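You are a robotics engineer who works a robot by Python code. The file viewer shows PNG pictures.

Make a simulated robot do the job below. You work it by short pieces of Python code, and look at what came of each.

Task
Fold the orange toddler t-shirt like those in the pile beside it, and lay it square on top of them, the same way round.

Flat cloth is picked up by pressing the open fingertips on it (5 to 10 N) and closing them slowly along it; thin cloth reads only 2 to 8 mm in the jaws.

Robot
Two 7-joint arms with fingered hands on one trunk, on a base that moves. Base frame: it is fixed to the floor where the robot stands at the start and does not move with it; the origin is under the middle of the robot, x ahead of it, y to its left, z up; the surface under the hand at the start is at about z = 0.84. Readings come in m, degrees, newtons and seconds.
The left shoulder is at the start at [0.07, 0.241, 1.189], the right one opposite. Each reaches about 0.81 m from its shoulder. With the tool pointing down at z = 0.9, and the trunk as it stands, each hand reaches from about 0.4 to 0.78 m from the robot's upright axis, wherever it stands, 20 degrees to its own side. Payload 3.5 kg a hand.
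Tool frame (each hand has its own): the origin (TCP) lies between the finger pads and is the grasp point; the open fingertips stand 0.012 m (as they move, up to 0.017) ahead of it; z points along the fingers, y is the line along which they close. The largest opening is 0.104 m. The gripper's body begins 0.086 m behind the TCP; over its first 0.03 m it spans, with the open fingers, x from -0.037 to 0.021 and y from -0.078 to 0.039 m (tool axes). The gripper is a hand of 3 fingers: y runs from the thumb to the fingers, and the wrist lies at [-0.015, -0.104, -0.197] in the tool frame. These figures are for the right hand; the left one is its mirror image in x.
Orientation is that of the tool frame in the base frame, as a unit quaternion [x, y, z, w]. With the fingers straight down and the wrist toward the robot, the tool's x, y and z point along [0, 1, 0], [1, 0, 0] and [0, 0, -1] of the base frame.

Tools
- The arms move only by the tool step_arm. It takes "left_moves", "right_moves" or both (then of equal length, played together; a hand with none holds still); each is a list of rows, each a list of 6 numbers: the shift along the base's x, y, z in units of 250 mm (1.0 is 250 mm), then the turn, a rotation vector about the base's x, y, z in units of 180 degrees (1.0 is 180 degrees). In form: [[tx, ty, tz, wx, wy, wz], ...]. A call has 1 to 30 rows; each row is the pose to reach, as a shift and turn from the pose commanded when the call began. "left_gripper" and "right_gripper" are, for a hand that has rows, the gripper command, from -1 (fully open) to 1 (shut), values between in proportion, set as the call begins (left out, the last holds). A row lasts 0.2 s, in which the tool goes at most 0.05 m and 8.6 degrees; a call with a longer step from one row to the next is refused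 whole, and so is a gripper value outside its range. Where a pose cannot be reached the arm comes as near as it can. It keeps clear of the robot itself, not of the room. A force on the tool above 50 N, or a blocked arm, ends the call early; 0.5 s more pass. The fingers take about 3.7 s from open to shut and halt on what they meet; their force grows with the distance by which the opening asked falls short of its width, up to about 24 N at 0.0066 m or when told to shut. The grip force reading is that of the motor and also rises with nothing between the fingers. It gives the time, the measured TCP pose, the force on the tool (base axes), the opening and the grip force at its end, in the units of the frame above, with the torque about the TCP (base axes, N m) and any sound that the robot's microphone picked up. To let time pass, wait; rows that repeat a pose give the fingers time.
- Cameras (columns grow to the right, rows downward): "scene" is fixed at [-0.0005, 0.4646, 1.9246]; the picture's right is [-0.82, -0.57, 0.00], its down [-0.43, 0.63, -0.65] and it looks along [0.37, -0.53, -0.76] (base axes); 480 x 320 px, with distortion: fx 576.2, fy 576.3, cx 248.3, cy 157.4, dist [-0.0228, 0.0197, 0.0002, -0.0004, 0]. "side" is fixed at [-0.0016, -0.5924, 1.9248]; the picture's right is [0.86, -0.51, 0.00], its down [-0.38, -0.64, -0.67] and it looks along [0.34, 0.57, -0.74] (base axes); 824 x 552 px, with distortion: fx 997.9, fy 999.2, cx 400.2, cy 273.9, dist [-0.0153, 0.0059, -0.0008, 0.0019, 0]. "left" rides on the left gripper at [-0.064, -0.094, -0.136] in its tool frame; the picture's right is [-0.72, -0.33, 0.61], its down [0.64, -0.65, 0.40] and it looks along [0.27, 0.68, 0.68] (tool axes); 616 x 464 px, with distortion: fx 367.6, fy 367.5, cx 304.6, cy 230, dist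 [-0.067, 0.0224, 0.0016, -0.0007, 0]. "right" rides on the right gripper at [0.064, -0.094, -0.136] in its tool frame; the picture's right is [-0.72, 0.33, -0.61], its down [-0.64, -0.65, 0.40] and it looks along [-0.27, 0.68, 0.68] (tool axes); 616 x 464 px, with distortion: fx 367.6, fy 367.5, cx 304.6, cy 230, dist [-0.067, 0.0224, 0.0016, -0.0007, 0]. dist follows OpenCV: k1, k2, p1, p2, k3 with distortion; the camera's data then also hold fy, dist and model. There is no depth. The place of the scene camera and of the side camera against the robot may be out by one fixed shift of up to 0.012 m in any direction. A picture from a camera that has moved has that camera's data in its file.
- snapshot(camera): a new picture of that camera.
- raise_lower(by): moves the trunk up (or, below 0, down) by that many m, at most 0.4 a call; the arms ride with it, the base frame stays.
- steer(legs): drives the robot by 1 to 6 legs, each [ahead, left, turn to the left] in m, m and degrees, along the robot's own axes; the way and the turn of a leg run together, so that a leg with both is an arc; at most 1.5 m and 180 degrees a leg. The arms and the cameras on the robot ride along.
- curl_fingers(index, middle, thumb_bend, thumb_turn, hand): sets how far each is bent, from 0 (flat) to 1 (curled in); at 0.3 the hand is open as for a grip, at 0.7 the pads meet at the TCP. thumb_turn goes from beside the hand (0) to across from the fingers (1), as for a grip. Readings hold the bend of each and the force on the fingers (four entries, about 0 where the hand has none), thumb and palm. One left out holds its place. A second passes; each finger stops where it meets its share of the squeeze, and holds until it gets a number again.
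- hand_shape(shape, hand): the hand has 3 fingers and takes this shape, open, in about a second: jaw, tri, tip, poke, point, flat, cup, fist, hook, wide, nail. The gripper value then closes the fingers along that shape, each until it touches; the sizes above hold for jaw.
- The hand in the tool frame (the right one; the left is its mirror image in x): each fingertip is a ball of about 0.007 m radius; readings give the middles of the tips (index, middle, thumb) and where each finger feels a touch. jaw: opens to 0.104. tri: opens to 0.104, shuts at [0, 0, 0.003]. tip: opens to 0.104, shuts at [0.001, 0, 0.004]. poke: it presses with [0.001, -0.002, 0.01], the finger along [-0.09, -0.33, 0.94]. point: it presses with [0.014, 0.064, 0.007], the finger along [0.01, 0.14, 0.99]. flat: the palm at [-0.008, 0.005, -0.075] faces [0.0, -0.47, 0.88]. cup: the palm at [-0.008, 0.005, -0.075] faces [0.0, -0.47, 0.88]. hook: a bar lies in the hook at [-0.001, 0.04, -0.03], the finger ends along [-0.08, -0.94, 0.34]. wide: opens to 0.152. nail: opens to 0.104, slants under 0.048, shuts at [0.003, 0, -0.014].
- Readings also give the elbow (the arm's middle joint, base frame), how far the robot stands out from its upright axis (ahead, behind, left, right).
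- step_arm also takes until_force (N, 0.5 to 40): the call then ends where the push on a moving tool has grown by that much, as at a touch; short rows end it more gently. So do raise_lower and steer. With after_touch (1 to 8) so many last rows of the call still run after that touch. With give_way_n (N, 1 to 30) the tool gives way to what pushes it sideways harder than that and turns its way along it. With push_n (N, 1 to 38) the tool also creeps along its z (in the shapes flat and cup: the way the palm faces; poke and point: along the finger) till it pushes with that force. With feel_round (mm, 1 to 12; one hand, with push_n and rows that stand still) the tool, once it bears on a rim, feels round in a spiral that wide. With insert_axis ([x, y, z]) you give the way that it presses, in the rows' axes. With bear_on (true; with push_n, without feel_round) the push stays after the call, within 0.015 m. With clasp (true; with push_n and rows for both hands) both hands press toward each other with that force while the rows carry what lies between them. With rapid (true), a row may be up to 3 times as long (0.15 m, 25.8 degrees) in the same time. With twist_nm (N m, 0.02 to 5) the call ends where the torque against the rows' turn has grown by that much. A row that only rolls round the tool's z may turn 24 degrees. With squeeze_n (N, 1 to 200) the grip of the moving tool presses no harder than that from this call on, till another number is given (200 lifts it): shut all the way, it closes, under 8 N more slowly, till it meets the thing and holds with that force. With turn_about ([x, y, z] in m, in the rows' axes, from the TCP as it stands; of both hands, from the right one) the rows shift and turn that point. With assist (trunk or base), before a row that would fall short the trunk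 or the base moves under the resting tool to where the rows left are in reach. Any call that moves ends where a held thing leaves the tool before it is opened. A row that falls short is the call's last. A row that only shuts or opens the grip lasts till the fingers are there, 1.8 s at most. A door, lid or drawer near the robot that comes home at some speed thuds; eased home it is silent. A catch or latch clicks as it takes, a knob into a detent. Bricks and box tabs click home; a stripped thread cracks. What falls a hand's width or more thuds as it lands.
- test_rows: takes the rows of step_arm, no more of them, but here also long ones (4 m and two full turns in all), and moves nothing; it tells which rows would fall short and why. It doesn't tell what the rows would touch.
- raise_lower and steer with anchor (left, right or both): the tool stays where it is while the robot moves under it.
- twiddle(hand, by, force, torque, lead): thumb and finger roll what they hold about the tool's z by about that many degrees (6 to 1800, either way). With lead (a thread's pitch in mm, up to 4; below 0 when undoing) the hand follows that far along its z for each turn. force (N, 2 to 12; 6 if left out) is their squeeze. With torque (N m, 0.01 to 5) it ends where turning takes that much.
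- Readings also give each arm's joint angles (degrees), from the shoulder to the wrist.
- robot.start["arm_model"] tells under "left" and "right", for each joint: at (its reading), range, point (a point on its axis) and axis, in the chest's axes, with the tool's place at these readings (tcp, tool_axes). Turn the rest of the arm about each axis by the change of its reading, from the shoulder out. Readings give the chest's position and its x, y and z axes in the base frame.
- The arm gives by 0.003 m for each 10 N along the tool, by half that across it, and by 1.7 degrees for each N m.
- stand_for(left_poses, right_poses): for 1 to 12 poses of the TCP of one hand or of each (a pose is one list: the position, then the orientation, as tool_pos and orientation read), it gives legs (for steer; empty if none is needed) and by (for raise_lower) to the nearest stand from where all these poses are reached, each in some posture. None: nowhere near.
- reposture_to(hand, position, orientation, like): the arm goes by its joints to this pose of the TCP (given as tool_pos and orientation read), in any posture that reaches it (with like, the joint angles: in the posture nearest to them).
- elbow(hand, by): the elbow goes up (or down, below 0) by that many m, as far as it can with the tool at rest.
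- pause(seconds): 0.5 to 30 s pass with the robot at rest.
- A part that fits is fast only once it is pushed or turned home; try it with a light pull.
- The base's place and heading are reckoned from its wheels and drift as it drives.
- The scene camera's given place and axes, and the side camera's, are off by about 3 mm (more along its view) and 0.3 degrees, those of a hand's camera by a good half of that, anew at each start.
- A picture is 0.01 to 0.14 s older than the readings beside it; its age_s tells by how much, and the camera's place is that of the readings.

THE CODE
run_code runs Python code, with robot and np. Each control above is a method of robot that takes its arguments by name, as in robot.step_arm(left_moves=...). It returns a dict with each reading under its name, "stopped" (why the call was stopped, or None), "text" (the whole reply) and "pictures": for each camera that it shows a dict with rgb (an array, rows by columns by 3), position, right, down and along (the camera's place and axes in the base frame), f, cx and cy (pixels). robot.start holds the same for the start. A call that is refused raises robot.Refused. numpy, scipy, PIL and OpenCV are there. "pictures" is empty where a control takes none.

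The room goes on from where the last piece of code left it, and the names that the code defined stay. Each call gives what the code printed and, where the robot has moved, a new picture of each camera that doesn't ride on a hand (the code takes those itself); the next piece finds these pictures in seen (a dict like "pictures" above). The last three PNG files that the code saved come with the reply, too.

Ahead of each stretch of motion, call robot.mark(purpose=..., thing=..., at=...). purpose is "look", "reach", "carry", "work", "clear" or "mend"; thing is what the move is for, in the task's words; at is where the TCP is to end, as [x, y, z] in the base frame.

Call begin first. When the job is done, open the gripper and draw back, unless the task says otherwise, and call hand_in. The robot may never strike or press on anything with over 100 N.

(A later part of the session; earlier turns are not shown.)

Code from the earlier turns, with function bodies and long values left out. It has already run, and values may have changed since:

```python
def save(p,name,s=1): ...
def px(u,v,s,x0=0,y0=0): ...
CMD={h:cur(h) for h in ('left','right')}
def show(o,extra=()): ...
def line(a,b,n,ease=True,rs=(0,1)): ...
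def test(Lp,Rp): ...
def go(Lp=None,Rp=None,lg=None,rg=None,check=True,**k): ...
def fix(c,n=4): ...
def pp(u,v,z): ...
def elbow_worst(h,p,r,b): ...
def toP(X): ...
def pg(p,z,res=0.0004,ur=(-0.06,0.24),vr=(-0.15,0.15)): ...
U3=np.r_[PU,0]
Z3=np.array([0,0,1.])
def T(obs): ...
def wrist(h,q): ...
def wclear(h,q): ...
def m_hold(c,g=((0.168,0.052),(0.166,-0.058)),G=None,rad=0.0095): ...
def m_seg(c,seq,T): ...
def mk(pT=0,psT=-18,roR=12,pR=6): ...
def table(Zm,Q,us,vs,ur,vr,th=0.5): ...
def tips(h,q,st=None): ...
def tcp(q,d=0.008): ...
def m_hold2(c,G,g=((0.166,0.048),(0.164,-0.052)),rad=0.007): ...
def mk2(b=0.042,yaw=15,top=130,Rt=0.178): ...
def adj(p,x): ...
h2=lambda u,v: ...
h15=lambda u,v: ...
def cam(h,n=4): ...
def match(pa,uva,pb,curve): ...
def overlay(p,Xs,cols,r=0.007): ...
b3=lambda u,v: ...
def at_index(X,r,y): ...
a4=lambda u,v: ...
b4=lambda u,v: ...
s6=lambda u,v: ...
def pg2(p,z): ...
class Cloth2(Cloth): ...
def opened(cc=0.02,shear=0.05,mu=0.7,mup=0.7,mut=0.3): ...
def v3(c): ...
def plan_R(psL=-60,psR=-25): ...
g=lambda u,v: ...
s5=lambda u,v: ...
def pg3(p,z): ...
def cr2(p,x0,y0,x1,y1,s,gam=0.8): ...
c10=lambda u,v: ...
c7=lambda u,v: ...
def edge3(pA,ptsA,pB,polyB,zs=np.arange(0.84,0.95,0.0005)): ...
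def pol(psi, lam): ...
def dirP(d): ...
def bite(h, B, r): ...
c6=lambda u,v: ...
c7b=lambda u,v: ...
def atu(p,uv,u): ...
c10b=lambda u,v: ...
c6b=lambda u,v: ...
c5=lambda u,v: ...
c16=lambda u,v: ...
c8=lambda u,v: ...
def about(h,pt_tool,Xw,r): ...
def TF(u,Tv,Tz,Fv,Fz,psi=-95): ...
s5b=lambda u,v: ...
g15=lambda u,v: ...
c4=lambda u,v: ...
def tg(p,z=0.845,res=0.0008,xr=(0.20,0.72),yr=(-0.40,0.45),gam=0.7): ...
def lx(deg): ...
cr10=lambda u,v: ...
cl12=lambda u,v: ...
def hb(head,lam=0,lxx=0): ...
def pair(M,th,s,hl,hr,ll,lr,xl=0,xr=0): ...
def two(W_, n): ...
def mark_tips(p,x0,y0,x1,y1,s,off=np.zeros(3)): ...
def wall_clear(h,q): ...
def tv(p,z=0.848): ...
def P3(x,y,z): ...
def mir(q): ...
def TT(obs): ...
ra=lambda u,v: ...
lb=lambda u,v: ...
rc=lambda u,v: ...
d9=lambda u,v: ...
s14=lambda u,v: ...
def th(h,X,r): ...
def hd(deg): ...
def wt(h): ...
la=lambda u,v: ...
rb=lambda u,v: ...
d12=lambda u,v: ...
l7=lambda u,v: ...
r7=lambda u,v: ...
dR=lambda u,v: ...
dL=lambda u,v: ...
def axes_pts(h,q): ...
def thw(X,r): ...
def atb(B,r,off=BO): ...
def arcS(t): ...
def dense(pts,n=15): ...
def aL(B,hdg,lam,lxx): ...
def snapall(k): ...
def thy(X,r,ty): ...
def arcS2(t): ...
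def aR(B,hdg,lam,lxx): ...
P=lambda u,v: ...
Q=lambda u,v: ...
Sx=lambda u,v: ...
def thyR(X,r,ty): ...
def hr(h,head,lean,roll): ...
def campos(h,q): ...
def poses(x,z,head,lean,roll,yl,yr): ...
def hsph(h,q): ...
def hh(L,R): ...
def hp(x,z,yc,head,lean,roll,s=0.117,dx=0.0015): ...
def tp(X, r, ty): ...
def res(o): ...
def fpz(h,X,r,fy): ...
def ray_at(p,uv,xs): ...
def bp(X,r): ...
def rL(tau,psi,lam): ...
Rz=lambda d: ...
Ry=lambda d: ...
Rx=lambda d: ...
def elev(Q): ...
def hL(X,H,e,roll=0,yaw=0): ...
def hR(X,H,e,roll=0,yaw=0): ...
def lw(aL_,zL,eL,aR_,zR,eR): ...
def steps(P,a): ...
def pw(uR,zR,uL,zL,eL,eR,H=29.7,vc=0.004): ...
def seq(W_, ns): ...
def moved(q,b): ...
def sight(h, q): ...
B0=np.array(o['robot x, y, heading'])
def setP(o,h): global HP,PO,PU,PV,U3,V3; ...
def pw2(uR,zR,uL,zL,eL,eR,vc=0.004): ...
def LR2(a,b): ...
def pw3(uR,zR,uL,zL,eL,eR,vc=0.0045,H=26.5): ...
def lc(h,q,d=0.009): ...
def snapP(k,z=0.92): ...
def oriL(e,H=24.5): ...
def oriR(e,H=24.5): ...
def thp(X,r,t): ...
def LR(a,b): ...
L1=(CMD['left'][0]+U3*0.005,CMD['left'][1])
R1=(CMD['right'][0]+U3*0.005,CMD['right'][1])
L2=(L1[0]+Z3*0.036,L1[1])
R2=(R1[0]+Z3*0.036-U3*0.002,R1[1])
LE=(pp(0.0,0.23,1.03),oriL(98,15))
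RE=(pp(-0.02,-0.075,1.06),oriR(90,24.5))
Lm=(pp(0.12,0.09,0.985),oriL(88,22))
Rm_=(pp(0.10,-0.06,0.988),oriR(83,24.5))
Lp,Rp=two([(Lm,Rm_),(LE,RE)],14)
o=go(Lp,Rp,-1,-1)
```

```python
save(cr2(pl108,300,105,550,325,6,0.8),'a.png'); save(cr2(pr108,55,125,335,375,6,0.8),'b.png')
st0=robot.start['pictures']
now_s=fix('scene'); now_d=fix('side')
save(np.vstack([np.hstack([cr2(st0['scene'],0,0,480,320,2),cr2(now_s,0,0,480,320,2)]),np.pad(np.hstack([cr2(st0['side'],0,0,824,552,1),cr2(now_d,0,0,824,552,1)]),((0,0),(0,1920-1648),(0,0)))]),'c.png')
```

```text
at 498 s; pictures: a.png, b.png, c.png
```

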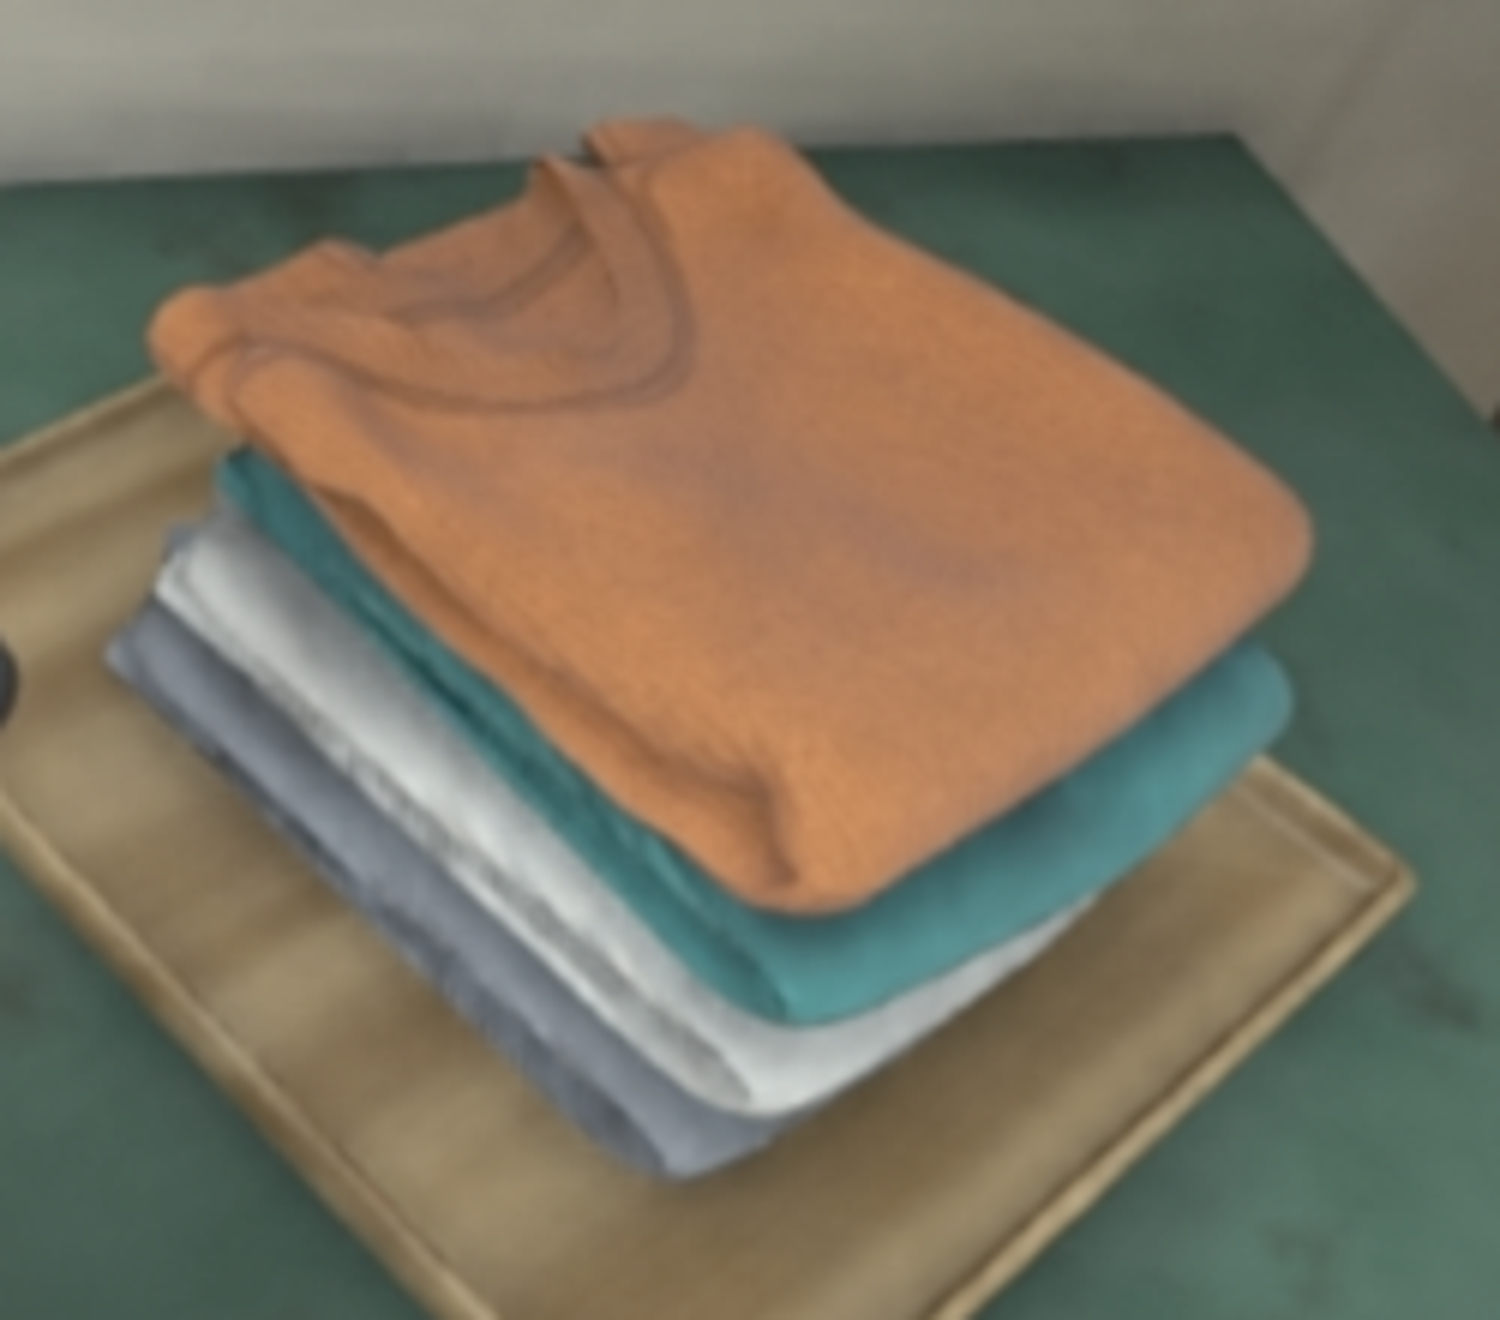

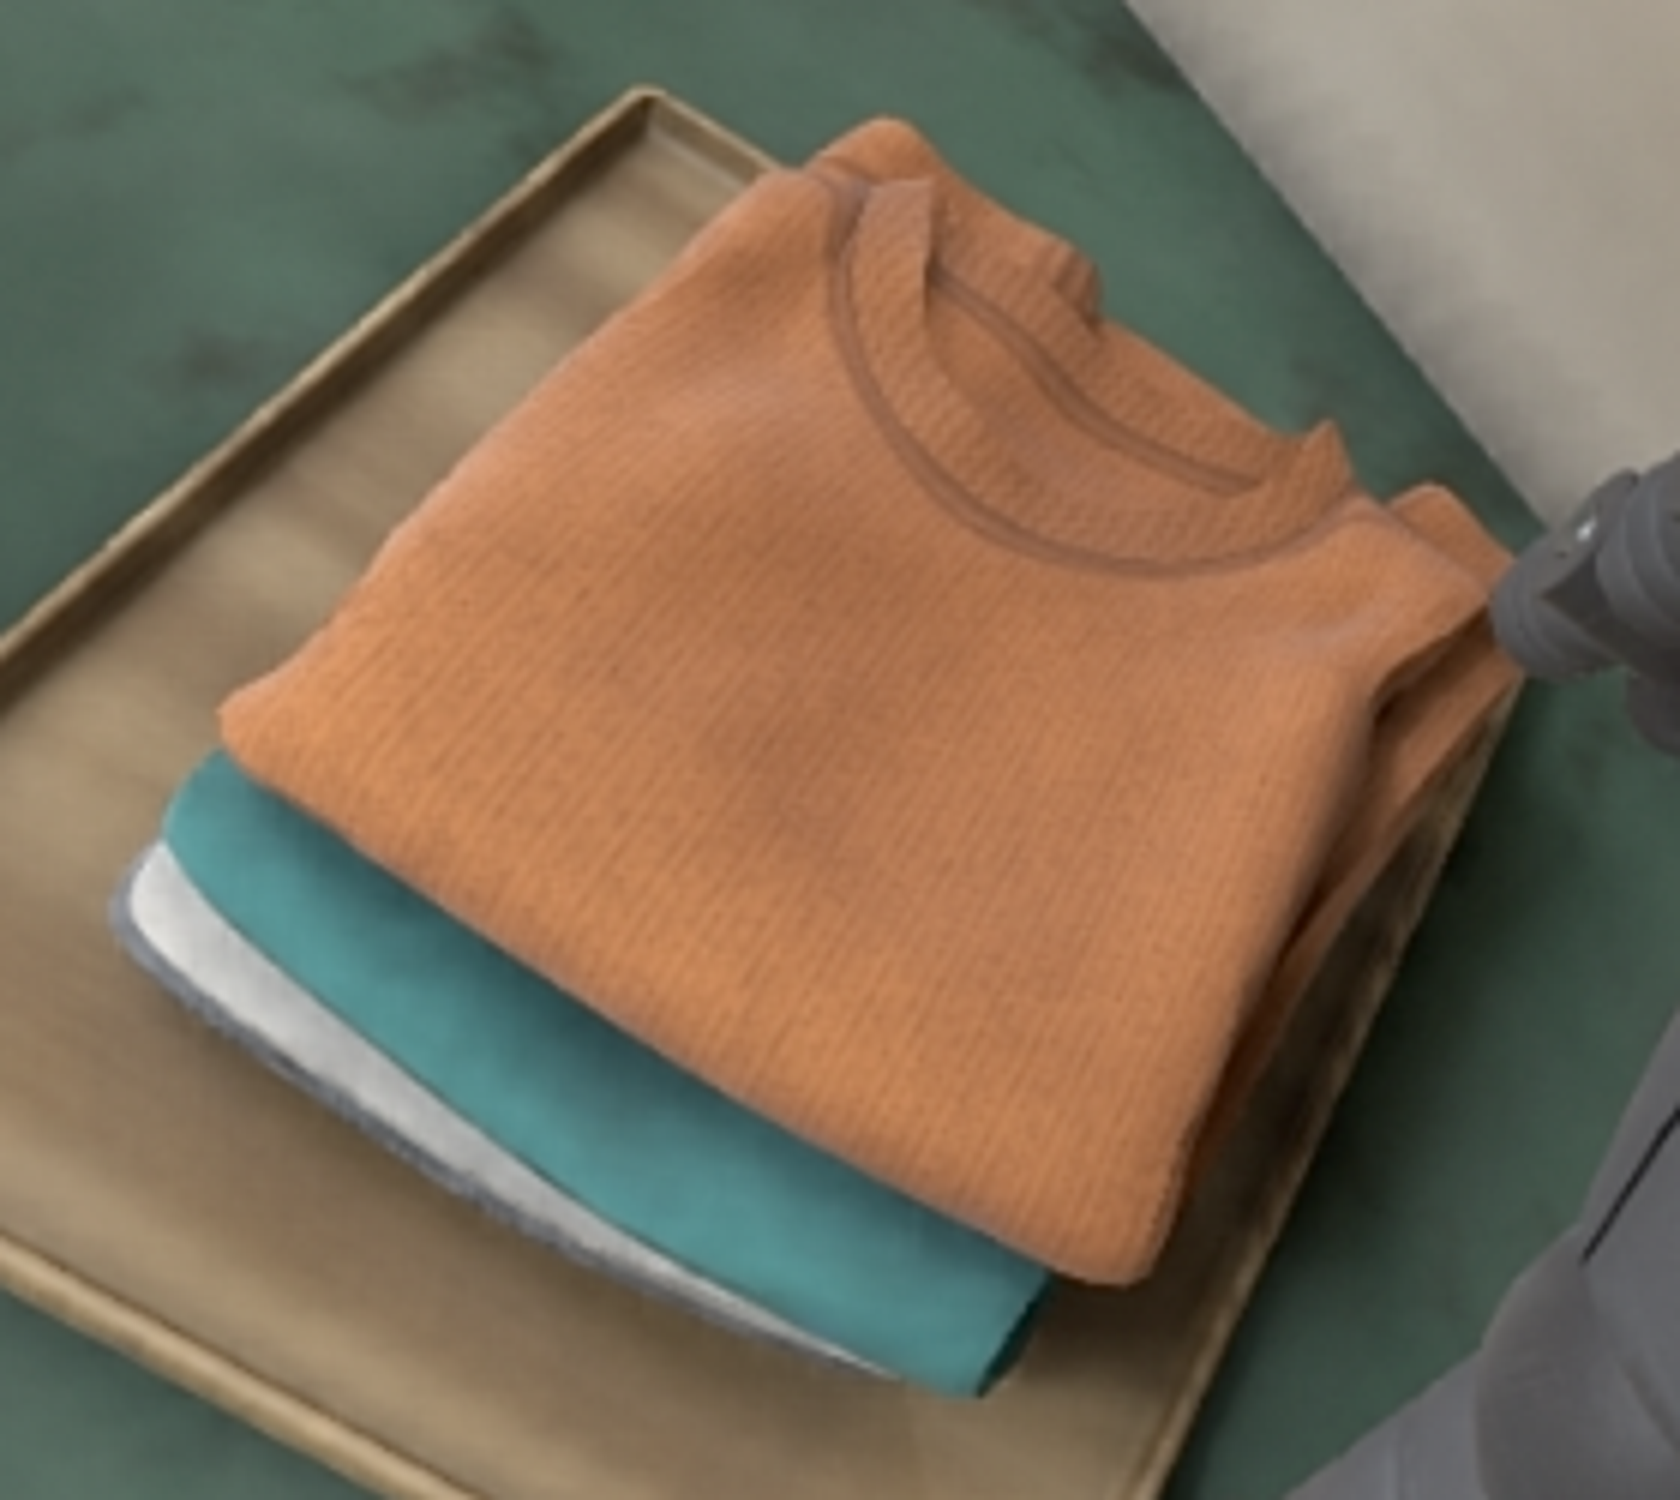

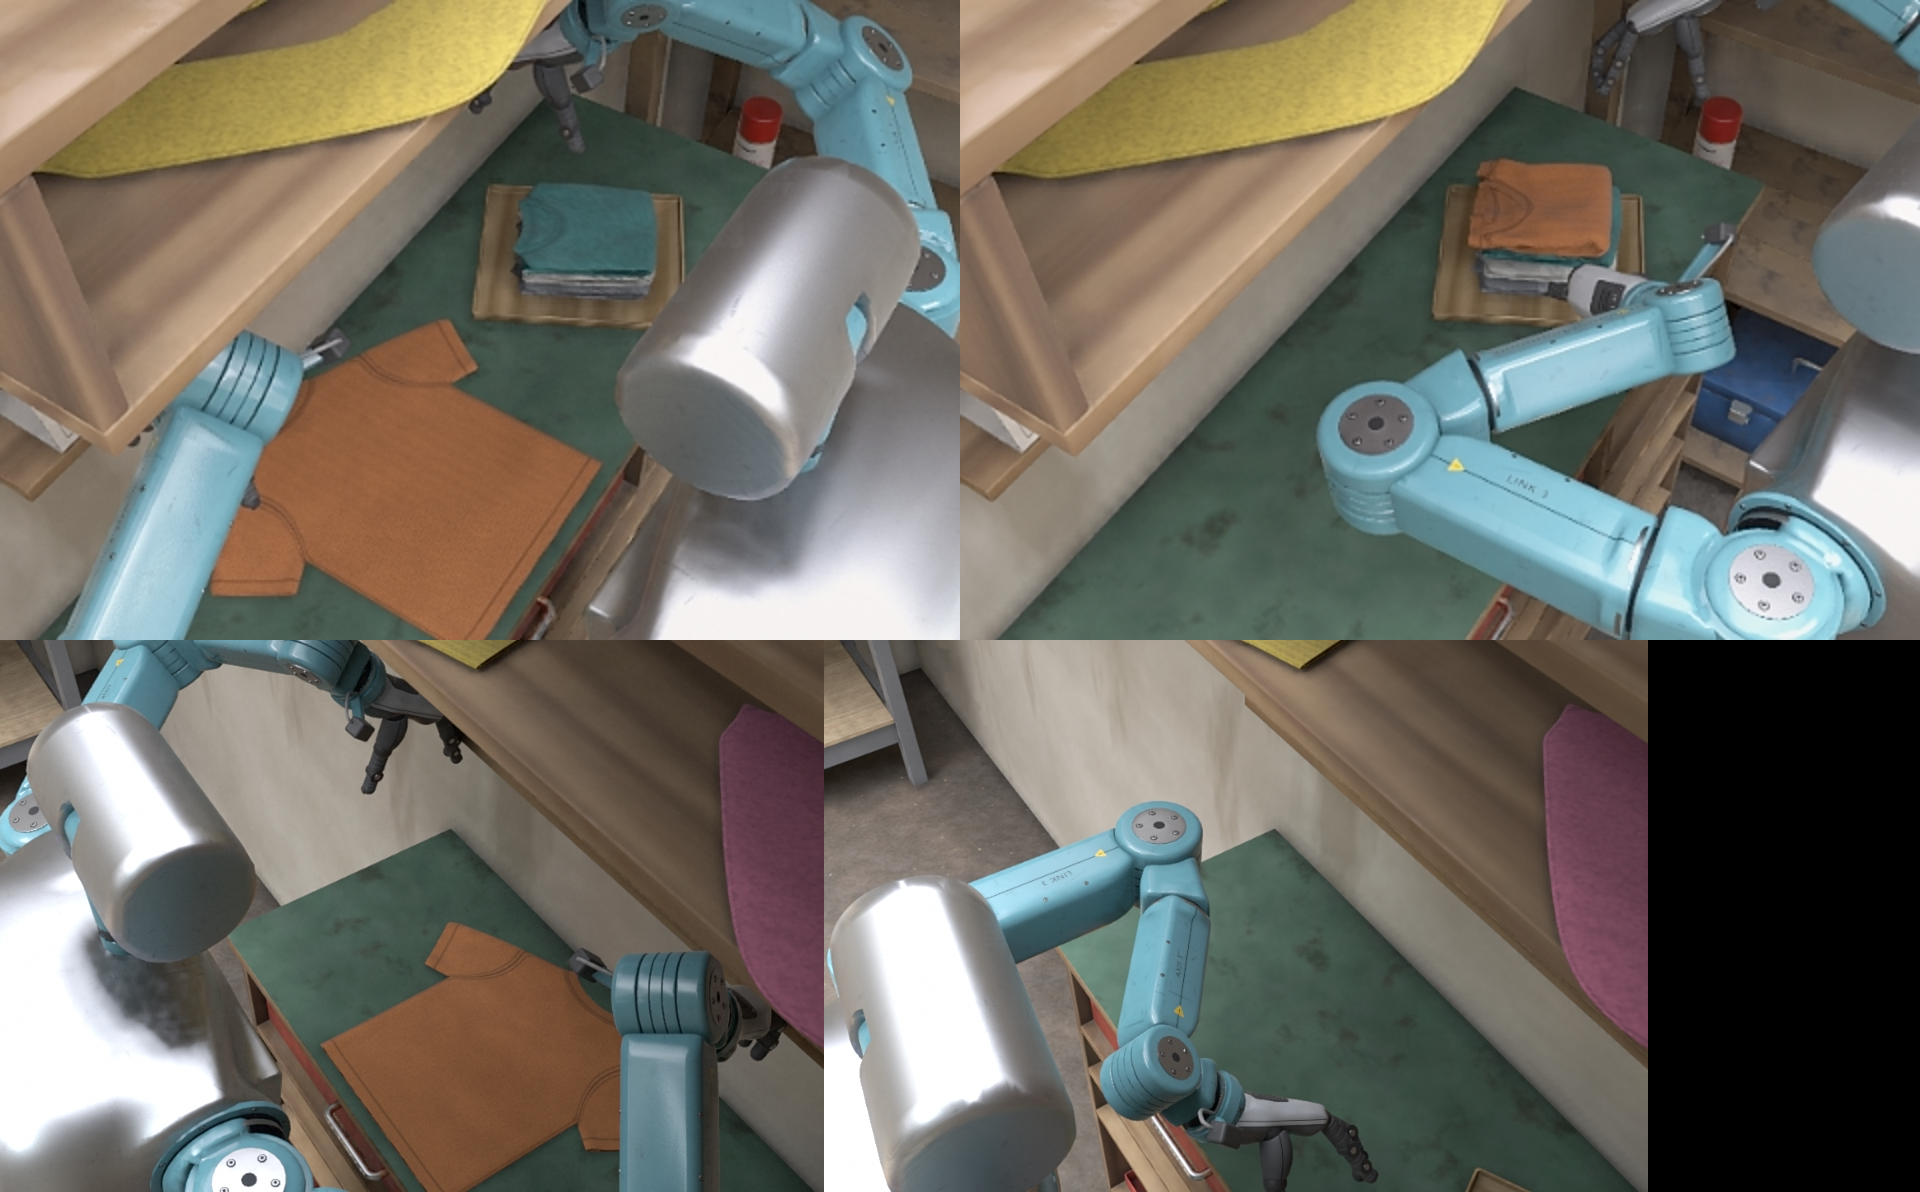

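```python
def LR(a,b): return T([(pl108,px(*a,6,300,105)),(pr108,px(*b,6,55,125))])
for n,a,b in [('R collar tip',(540,157),(1328,422)),('L collar tip',(272,312),(932,180)),('flap end',(328,242),(1060,240)),('hem L',(180,297),(890,122)),('hem R',(600,127),(1428,488)),('near L',(810,880),(228,715)),('near R',(1305,545),(1120,1275)),('teal near L',(790,1005),(168,835)),('teal near R',(1288,700),(975,1388)),('R shoulder',(760,130),(1490,590))]:
    print(n,*LR(a,b))
save(np.hstack([pg(pr108,0.895,0.0004),pg(pr108,0.918,0.0004)]),'a.png')
```

```text
R collar tip [ 0.1784 -0.0366  0.9202] [0.0005 0.0005]
L collar tip [0.17   0.0462 0.9219] [0.0016 0.0016]
flap end [0.1794 0.0225 0.9205] [0.0004 0.0004]
hem L [0.1803 0.0597 0.9213] [0.0006 0.0006]
hem R [ 0.1812 -0.059   0.9178] [0.0008 0.0008]
near L [0.0183 0.0633 0.9212] [0.0013 0.0013]
near R [ 0.0165 -0.077   0.9215] [0.0014 0.0014]
teal near L [0.0099 0.0653 0.8978] [0.0015 0.0015]
teal near R [ 0.0015 -0.0694  0.8978] [0.001 0.001]
R shoulder [ 0.1555 -0.0768  0.9284] [0.0006 0.0006]
at 498 s; pictures: a.png
```

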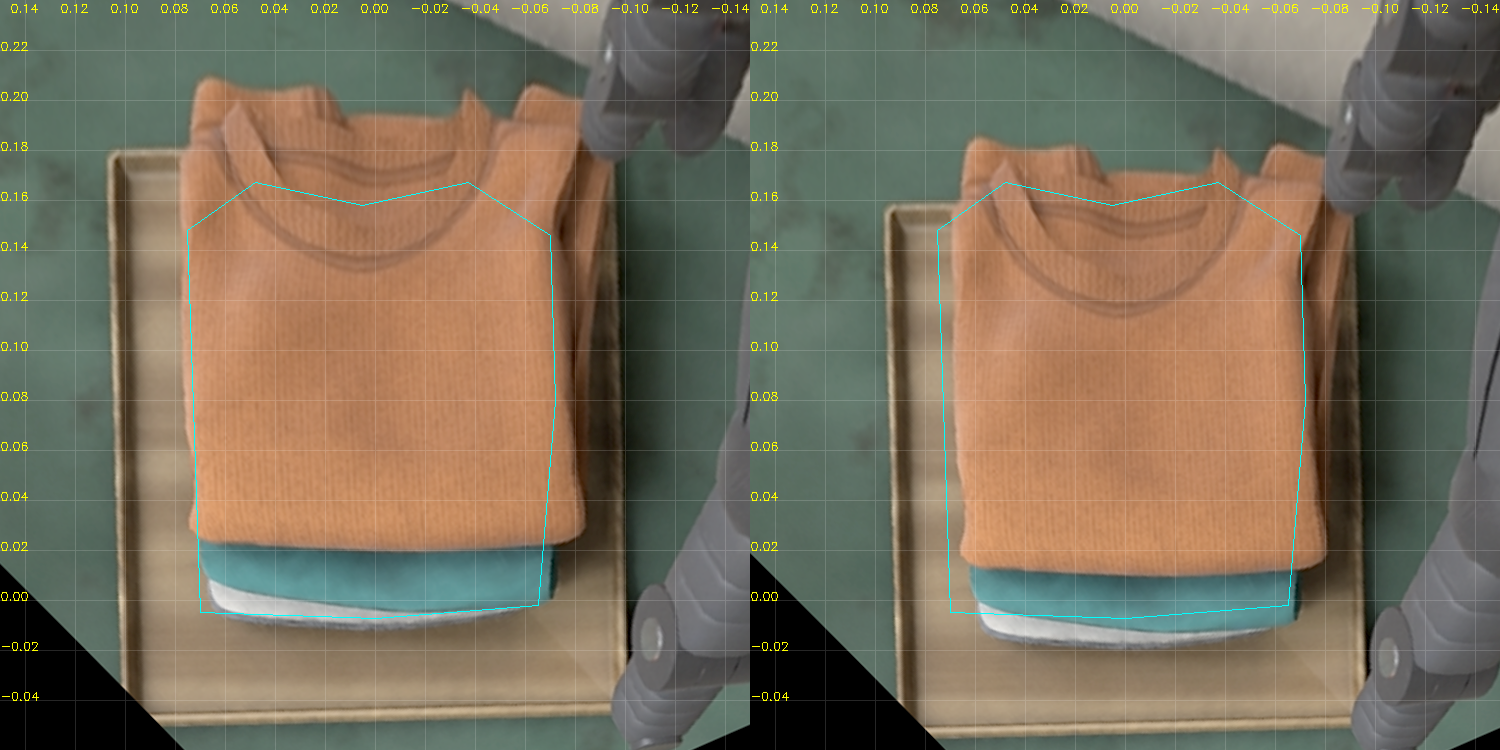

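Request:
hand_in()

```text
Handed in.
```

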